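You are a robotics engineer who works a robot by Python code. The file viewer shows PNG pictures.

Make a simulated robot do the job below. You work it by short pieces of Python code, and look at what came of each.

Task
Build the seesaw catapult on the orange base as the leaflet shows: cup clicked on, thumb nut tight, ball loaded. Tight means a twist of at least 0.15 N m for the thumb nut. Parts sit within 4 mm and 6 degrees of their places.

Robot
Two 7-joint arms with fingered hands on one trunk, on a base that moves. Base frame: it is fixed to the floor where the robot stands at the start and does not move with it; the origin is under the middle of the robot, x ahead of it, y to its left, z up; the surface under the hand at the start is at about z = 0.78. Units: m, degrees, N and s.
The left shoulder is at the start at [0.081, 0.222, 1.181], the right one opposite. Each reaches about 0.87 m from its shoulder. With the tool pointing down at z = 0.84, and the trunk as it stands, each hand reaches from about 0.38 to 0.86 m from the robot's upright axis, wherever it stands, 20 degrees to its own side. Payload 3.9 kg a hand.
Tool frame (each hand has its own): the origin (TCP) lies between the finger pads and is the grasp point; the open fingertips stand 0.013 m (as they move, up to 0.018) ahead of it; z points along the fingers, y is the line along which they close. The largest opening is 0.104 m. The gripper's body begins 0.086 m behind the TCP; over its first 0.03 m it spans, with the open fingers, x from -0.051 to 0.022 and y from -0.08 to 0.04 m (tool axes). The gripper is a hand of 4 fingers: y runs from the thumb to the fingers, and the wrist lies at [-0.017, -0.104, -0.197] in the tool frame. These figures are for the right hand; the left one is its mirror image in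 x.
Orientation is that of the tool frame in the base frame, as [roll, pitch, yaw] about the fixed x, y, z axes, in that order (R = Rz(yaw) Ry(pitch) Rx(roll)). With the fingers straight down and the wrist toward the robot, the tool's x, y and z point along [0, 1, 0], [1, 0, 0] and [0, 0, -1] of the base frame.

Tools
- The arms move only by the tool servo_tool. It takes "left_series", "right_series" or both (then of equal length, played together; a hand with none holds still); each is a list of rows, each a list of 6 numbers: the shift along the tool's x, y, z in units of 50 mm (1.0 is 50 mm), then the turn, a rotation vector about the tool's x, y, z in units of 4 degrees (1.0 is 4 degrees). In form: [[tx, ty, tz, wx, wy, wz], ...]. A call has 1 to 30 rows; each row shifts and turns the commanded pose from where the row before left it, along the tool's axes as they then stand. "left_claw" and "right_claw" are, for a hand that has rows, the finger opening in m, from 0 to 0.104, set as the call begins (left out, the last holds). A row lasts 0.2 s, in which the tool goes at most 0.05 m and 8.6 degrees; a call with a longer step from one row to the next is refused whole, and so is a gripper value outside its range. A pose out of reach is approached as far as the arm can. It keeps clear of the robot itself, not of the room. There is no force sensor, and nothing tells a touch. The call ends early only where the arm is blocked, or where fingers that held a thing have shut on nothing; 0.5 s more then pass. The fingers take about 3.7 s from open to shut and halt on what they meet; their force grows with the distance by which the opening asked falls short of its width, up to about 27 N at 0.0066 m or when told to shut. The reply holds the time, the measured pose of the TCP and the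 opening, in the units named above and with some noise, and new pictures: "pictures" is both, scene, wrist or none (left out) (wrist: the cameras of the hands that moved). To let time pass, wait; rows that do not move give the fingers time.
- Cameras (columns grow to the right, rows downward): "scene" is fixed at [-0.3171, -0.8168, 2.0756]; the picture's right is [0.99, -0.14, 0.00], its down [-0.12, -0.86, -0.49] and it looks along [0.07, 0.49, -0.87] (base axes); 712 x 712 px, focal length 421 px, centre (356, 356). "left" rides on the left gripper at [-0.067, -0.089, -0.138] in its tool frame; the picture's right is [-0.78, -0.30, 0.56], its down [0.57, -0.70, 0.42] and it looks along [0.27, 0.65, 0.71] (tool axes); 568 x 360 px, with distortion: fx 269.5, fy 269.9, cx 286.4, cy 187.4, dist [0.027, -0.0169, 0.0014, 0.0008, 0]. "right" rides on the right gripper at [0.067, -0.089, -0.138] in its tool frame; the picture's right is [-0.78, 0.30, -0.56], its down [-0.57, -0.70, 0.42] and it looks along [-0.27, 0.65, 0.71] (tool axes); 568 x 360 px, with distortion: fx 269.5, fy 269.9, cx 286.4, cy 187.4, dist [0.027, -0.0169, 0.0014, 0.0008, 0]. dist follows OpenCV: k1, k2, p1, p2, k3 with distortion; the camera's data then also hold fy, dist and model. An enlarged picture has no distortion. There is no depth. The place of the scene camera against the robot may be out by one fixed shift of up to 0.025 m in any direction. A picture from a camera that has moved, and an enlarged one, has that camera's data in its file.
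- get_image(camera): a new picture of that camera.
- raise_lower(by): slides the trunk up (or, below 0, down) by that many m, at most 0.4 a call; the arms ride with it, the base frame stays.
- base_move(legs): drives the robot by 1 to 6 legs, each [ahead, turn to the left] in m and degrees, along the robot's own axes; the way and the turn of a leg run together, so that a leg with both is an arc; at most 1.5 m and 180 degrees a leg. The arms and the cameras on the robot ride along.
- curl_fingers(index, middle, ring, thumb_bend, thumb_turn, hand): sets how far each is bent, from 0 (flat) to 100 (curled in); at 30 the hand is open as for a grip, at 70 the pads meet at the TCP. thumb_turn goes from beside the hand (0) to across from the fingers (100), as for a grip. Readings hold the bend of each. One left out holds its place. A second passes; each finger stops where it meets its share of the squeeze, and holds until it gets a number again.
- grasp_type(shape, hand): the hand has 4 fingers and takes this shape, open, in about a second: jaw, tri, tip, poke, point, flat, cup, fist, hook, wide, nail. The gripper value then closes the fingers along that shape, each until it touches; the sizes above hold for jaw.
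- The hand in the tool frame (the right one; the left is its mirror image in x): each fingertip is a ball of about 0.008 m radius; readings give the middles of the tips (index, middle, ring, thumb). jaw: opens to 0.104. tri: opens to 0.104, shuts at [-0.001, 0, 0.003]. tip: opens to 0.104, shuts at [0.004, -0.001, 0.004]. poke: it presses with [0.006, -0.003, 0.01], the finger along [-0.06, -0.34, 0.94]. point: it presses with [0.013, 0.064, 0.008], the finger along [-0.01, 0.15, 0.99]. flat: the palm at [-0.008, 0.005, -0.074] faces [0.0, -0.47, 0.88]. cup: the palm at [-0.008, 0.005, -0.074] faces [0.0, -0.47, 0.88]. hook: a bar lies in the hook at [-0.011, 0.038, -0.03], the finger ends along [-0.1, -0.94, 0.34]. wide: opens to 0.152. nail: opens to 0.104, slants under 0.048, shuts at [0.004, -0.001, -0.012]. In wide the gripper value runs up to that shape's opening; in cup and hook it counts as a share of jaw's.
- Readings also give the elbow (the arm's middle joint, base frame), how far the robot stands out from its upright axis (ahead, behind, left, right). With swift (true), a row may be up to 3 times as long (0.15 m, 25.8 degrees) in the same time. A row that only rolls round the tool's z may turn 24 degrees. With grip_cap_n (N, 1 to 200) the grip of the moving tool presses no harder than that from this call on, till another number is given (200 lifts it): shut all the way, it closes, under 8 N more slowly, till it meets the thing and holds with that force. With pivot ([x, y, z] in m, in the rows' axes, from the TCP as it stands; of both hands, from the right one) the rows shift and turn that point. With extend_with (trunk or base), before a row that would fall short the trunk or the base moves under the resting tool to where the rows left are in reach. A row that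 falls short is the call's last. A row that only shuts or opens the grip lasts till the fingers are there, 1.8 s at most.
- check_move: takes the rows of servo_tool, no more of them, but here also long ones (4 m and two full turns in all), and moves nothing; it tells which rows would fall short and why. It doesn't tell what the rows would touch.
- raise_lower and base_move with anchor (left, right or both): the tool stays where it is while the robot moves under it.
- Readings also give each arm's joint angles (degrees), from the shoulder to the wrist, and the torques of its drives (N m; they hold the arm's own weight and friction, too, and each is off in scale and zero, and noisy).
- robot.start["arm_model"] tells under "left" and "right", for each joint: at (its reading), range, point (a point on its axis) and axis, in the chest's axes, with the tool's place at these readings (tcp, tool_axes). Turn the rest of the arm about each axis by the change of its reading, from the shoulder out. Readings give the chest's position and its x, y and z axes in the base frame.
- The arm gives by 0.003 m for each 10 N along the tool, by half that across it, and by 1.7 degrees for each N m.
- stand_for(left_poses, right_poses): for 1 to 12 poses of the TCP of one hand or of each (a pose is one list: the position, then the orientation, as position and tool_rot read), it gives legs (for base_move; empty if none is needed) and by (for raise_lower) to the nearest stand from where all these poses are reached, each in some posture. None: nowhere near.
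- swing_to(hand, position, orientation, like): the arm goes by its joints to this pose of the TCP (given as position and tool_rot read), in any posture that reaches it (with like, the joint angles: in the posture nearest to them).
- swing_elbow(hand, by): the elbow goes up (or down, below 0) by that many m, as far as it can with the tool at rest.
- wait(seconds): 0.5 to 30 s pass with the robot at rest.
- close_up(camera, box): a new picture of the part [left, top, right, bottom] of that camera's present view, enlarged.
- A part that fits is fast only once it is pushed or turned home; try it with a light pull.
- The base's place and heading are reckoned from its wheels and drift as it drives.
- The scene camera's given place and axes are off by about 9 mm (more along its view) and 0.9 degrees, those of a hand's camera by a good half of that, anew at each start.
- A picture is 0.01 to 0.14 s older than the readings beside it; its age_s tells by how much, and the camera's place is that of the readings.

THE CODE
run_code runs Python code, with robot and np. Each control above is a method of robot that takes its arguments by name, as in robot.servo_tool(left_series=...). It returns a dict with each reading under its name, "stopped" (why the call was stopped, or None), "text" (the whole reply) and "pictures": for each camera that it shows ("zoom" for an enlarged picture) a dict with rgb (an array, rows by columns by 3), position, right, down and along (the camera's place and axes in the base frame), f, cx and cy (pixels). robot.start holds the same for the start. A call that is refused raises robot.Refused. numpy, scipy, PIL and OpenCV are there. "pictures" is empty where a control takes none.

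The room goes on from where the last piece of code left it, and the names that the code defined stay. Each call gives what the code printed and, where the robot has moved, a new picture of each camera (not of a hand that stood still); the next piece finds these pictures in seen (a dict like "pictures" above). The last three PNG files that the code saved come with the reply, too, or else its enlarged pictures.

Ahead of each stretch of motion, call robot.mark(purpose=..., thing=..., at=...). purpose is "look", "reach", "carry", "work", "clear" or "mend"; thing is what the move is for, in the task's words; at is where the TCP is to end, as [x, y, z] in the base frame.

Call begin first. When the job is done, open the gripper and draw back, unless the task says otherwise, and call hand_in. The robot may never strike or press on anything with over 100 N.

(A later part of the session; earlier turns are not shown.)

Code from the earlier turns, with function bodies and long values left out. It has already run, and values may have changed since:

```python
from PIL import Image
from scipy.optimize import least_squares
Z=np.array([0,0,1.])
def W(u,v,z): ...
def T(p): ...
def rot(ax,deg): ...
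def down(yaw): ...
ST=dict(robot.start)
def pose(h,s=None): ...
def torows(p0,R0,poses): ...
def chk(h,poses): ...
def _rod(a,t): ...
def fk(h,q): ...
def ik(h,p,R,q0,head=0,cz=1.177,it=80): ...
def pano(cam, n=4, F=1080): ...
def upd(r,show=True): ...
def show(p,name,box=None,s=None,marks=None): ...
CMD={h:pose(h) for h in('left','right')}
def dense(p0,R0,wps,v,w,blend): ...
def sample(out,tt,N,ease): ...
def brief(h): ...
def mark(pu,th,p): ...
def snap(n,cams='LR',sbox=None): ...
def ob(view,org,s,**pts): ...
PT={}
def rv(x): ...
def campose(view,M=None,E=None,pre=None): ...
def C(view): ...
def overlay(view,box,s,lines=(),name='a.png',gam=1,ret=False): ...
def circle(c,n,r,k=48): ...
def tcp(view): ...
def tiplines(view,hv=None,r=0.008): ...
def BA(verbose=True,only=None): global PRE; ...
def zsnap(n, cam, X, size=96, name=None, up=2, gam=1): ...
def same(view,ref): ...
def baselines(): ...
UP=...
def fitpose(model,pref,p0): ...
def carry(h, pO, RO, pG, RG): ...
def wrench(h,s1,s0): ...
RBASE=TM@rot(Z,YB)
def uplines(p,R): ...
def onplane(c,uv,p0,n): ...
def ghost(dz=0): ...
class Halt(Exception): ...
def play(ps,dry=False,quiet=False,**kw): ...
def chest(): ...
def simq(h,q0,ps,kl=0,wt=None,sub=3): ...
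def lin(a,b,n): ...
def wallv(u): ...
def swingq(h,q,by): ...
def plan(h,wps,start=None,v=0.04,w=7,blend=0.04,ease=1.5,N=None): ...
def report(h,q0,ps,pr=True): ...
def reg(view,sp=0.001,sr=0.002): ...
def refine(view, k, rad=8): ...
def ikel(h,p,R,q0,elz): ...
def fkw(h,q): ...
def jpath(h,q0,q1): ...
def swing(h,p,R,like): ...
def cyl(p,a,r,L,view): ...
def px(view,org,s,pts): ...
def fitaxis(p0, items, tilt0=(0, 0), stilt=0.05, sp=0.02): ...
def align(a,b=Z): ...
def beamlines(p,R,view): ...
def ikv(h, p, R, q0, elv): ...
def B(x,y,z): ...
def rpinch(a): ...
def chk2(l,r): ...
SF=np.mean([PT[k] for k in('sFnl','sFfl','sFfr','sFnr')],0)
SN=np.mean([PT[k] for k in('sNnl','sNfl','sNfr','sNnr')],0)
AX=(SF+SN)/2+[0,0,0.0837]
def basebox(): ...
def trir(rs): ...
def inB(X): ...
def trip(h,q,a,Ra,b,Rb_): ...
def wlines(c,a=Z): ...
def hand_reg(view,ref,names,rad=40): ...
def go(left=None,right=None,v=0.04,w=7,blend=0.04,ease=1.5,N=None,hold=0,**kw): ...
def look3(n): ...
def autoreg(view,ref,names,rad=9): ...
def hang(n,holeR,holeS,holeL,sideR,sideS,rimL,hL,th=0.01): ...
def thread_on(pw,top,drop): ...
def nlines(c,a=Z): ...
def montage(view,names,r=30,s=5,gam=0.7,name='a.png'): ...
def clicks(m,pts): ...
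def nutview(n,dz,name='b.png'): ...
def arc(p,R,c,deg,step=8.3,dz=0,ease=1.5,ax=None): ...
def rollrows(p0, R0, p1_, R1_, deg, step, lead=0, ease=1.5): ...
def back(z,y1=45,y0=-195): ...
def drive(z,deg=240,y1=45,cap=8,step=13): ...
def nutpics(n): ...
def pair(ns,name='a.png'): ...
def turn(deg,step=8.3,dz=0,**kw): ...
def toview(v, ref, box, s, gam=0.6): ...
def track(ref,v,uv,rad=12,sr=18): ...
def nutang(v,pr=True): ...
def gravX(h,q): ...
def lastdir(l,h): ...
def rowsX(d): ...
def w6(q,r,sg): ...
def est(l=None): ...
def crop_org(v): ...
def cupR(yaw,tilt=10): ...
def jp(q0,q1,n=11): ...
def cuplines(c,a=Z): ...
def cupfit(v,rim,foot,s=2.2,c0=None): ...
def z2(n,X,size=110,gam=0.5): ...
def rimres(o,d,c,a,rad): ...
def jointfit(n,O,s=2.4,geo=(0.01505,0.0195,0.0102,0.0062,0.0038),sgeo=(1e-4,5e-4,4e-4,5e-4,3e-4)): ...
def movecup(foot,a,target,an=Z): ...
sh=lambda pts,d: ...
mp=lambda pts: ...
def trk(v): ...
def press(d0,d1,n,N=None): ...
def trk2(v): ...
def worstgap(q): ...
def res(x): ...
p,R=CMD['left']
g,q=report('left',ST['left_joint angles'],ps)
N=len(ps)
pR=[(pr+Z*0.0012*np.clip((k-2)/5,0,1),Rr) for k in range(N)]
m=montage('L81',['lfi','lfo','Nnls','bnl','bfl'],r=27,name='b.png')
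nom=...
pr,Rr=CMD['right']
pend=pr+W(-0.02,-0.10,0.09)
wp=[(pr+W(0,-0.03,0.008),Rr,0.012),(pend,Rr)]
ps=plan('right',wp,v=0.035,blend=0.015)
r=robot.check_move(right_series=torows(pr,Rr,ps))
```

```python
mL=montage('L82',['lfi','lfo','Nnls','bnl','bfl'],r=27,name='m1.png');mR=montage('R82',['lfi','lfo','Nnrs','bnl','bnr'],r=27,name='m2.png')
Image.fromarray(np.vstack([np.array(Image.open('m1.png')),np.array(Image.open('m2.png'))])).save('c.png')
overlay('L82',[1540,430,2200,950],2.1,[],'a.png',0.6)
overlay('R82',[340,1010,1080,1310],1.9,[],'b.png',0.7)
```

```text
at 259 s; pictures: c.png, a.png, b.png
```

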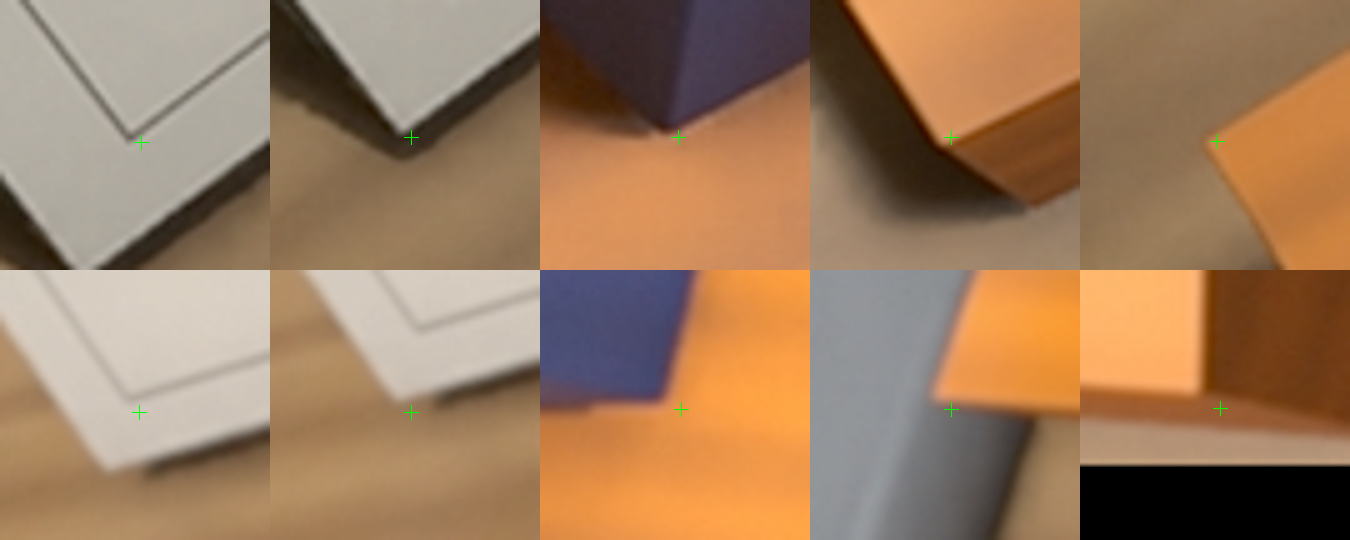

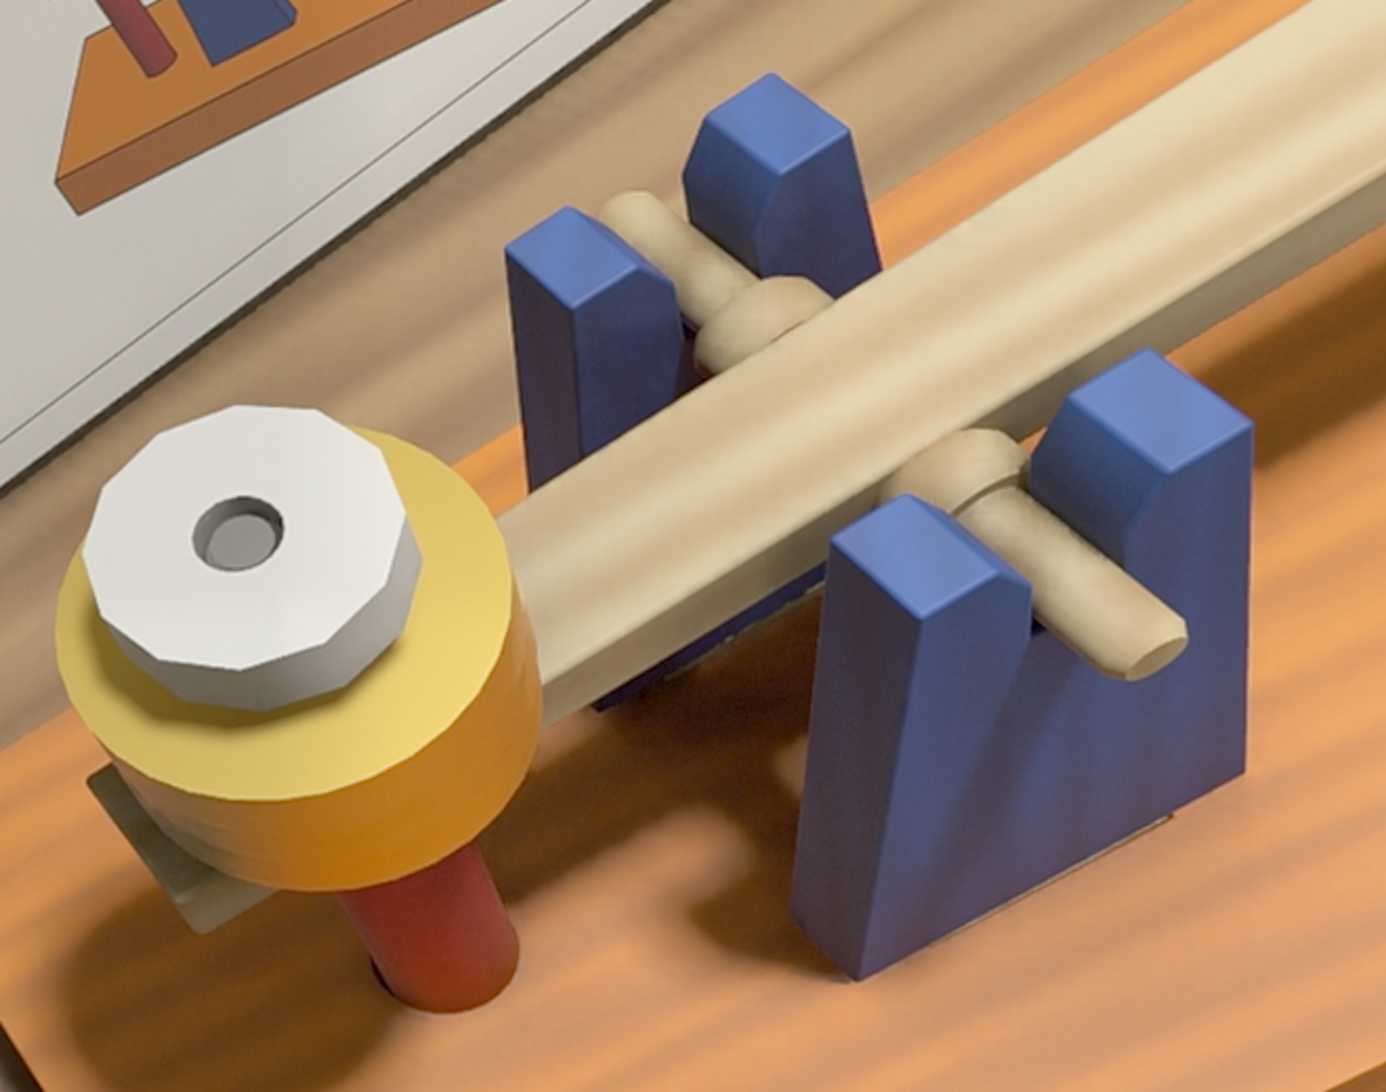

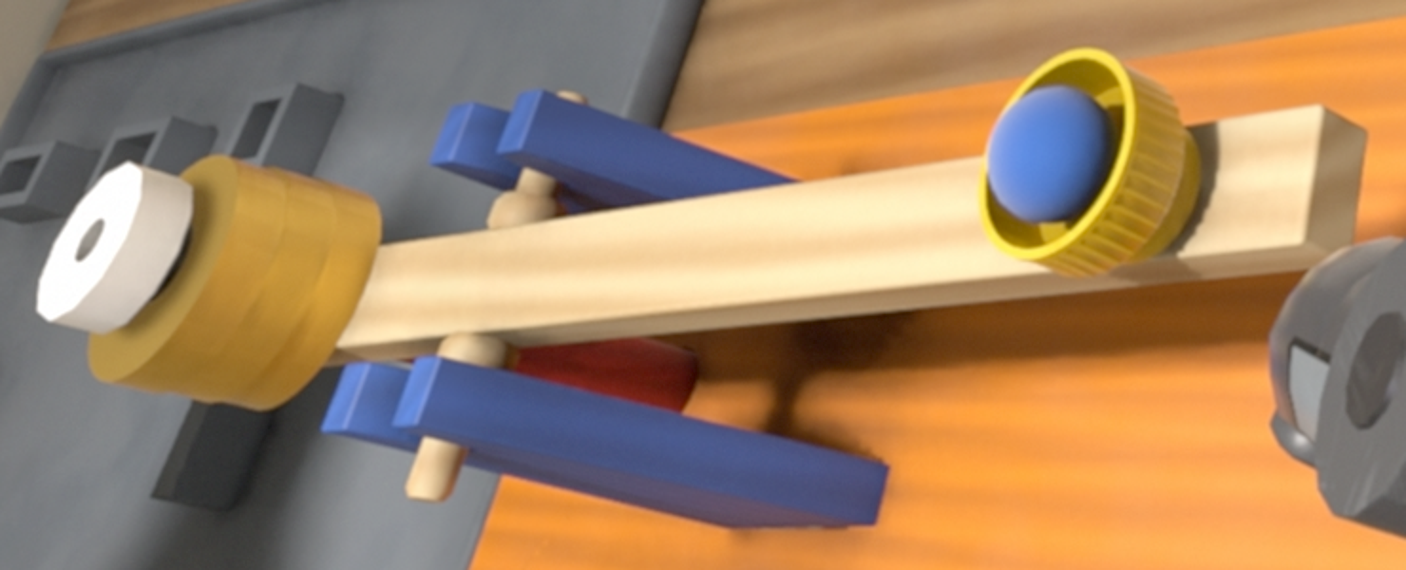

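```python
clicks(mL,[(130,140),(400,134),(666,137),(940,145),(1206,142)])
clicks(mR,[(130,398-270),(397,403-270),(665,403-270),(933,399-270),(1201,394-270)])
def tri2(a,b):
    rays=px('L82',(1540,430),2.1,[a])+px('R82',(340,1010),1.9,[b])
    A=sum(np.eye(3)-np.outer(d,d) for o,d in rays);X=np.linalg.solve(A,sum((np.eye(3)-np.outer(d,d))@o for o,d in rays))
    return X,max(np.linalg.norm(np.cross(X-o,d)) for o,d in rays)
for name,a,b,nomp in(('nut top',(238,534),(90,240),B(0,0.062,0.0505)),('axle end',(1158,656),(425,497),B(-0.038,0,0)),
    ('near nrt',(1254,425),(418,428),SN+RBASE@np.array(UP['nrt'])),('near nlt',(920,618),(322,432),SN+RBASE@np.array(UP['nlt'])),
    ('far nrt',(851,128),(521,152),SF+RBASE@np.array(UP['nrt'])),('far nlt',(571,307),(430,165),SF+RBASE@np.array(UP['nlt']))):
    X,e=tri2(a,b);print(name,'off mm',((inB(X)-inB(nomp))*1000).round(1),'miss',round(e*1000,2))
zsnap('R83','right',B(0,-0.178,0.025),96);same('R83','R82')
overlay('R83',[0,0,568,356],2.4,[],'a.png',0.8)
zsnap('S83','scene',B(0,-0.06,-0.03),150,'b.png',1.6,0.8)
```

```text
reg L82 [ 0.3 -0.6 -1.   0.3  0.7 -0.4] res [ 0.   0.1 -0.   0.5  0.3  0.3 -0.1 -0.6 -0.1 -0.2]
reg R82 [-0.4 -0.4 -1.  -1.3  0.1  0.3] res [-0.7  0.9  0.3 -0.1 -0.  -0.9  0.3  0.   0.1  0.3]
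nut top off mm [-2.7 -0.   0.3] miss 0.2
axle end off mm [-1.7 -0.8  0.7] miss 0.08
near nrt off mm [-1.1 -0.6 -0.8] miss 0.41
near nlt off mm [-1.3 -0.4 -0.5] miss 0.28
far nrt off mm [ 0.5 -0.2 -0.5] miss 0.59
far nlt off mm [ 0.6 -0.  -0.6] miss 0.43
at 259 s; pictures: a.png, b.png
```

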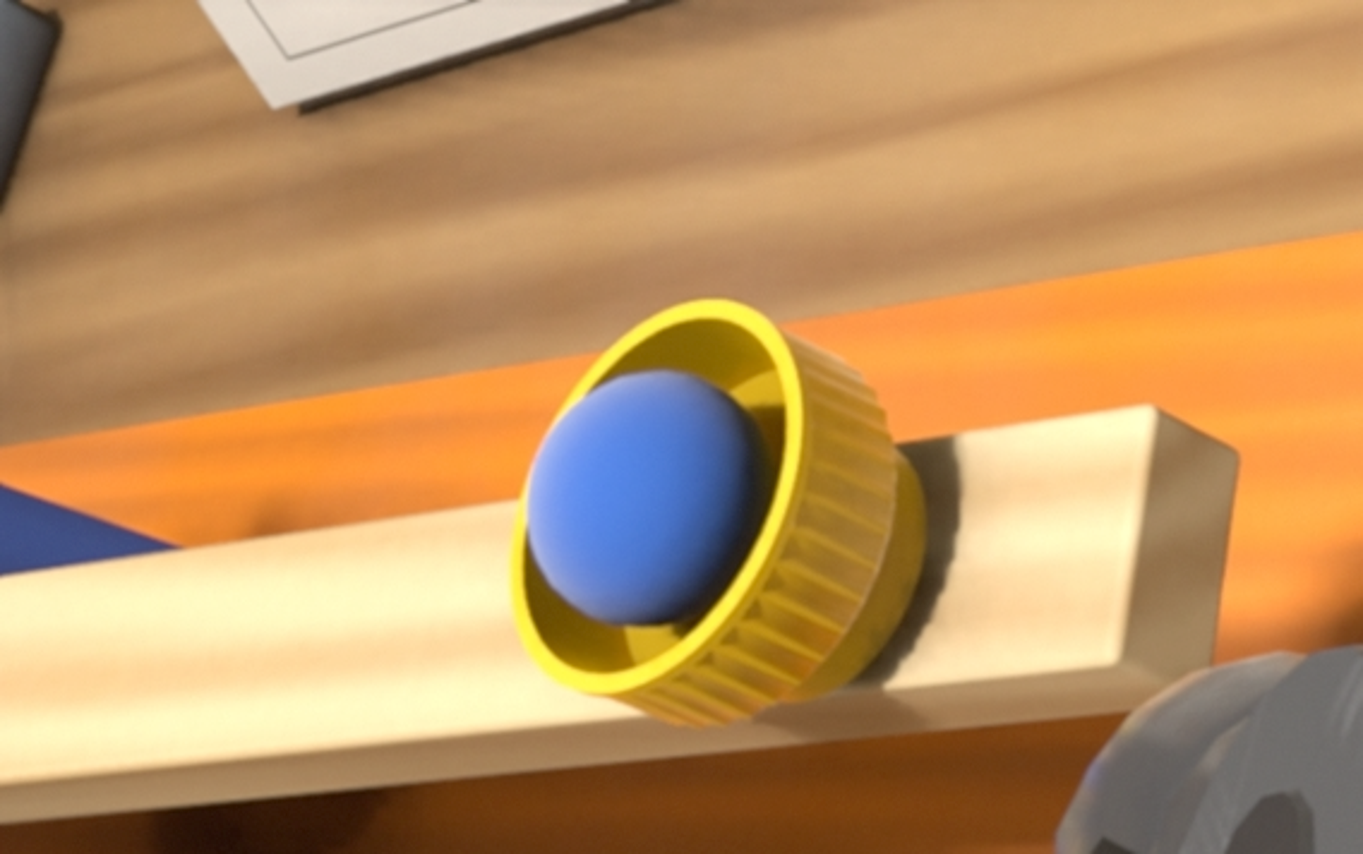

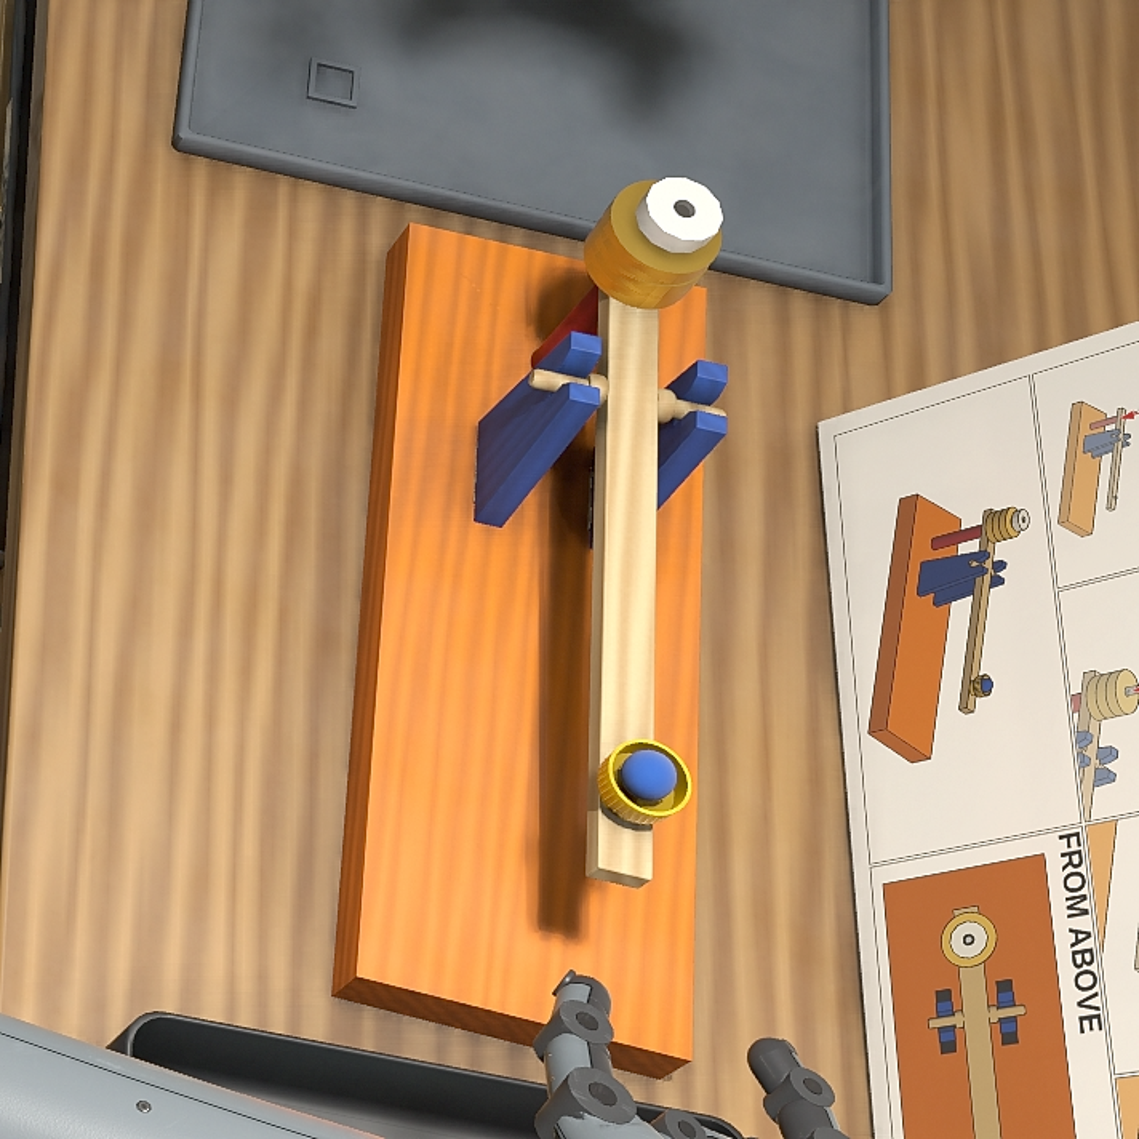

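```python
rr=px('R83',(0,0),2.4,[(712,297),(630,330),(568,398),(511,570),(530,655),(605,696),(710,650),(780,540),(804,420),(785,335)])
ft=px('R83',(0,0),2.4,[(926,520),(912,468),(905,612),(860,675),(805,700)])
rim,ax=fitaxis(B(0,-0.178,0.027),[('rim',rr,0,0.01503),('rim',ft,-0.01955,0.0103)],stilt=0.05,sp=0.003);print('cup off mm',((inB(rim)-[0,-0.178,0.025])*1000).round(1))
br=px('R83',(0,0),2.4,[(660,369),(570,410),(527,505),(560,595),(635,626),(735,570),(769,470),(738,402)])
s_=least_squares(lambda x:np.r_[[(np.linalg.norm(np.cross(x-o,d))-0.0094)/1e-4 for o,d in br],(x-rim)/0.003],rim,x_scale=1e-3);print('ball from rim centre mm',((inB(s_.x)-inB(rim))*1000).round(1))
wr=px('L82',(1540,430),2.1,[(55,630),(90,722),(230,799),(380,770),(490,670),(510,590),(470,487),(385,432)])
wc,_=fitaxis(B(0,0.062,0.0355),[('rim',wr,0,0.022)],stilt=0.01,sp=0.001);print('top weight off mm',((inB(wc)-[0,0.062,0.0355])*1000).round(1))
pr_=px('L82',(1540,430),2.1,[(342,897),(378,970),(477,847),(516,935)])+px('R82',(340,1010),1.9,[(655,338),(690,350)])
_=fitaxis(PT['hole'],[('side',pr_,0,0.0095)],stilt=0.05,sp=0.001);print(T(PT['hole']))
```

```text
p [ 0.5045 -0.3064  0.9212] axis deg [-0.91 -0.97] res mm [ 0.21  0.09 -0.06 -0.11 -0.   -0.02  0.3  -0.06 -0.18  0.18 -0.12 -0.1  -0.08  0.14  0.05] sd [0.63 0.66 0.8  9.27 8.89]
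cup off mm [-0.6 -1.6  2.5]
ball from rim centre mm [ 2.   6.5 -5.1]
p [ 0.5068 -0.0647  0.9285] axis deg [-0.3   0.18] res mm [ 0.09 -0.22  0.29 -0.01  0.05 -0.05 -0.06  0.11] sd [0.31 0.25 0.71 9.57 9.14]
top weight off mm [-2.4  0.1 -0.7]
p [ 0.5088 -0.0655  0.8097] axis deg [ 1.82 -0.88] res mm [-0.72 -0.41 -0.77 -0.34 -0.09 -0.01] sd [ 0.2   0.22  1.   21.55 19.27]
[ 0.5093 -0.065   0.8097]
at 259 s; pictures: none, as the robot has not moved
```

```python
overlay('S83',[360,450,450,530],10,[],'a.png',0.8)
(o,d0),(o,d1)=px('S83',(0,0),1.6,[(649.5,778),(648.5,775)])
o=o+(rim-(o+d0*((rim-o)@d0)))
oR=br[0][0];dR_=(s_.x-oR)/np.linalg.norm(s_.x-oR);rays=[(o,d1),(oR,dR_)]
A=sum(np.eye(3)-np.outer(d,d) for o,d in rays);X=np.linalg.solve(A,sum((np.eye(3)-np.outer(d,d))@o for o,d in rays))
print('ball from rim centre mm',((inB(X)-inB(rim))*1000).round(1),[round(np.linalg.norm(np.cross(X-o,d))*1000,2) for o,d in rays])
```

```text
ball from rim centre mm [ 0.   1.5 -0.7] [np.float64(0.11), np.float64(0.11)]
at 259 s; pictures: a.png
```

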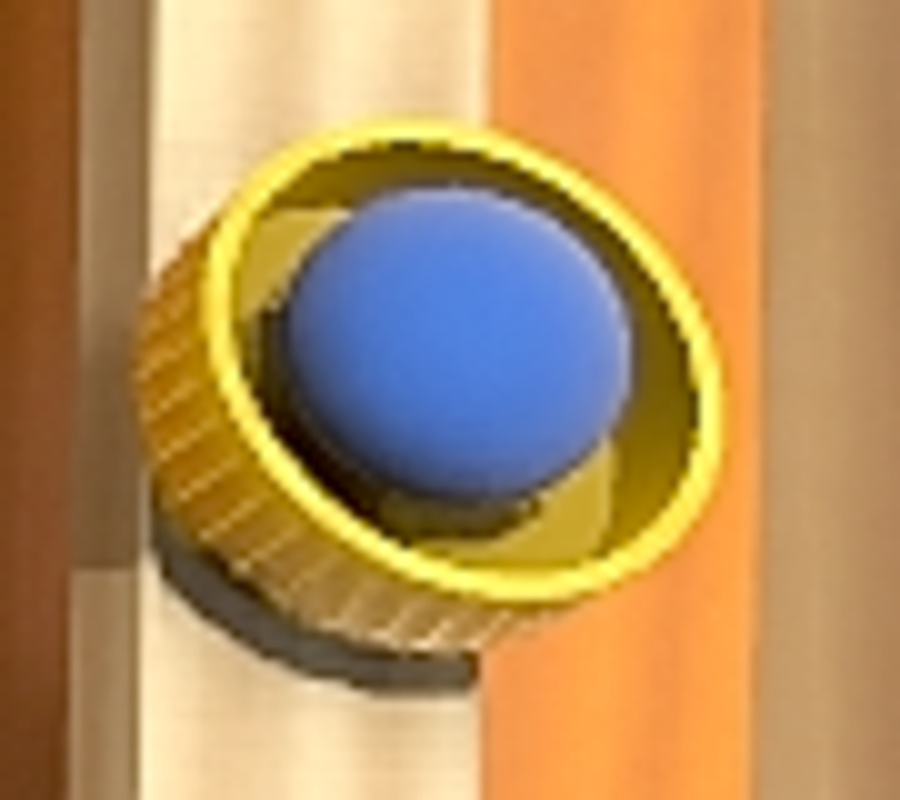

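Request:
hand_in()

```text
Handed in.
```

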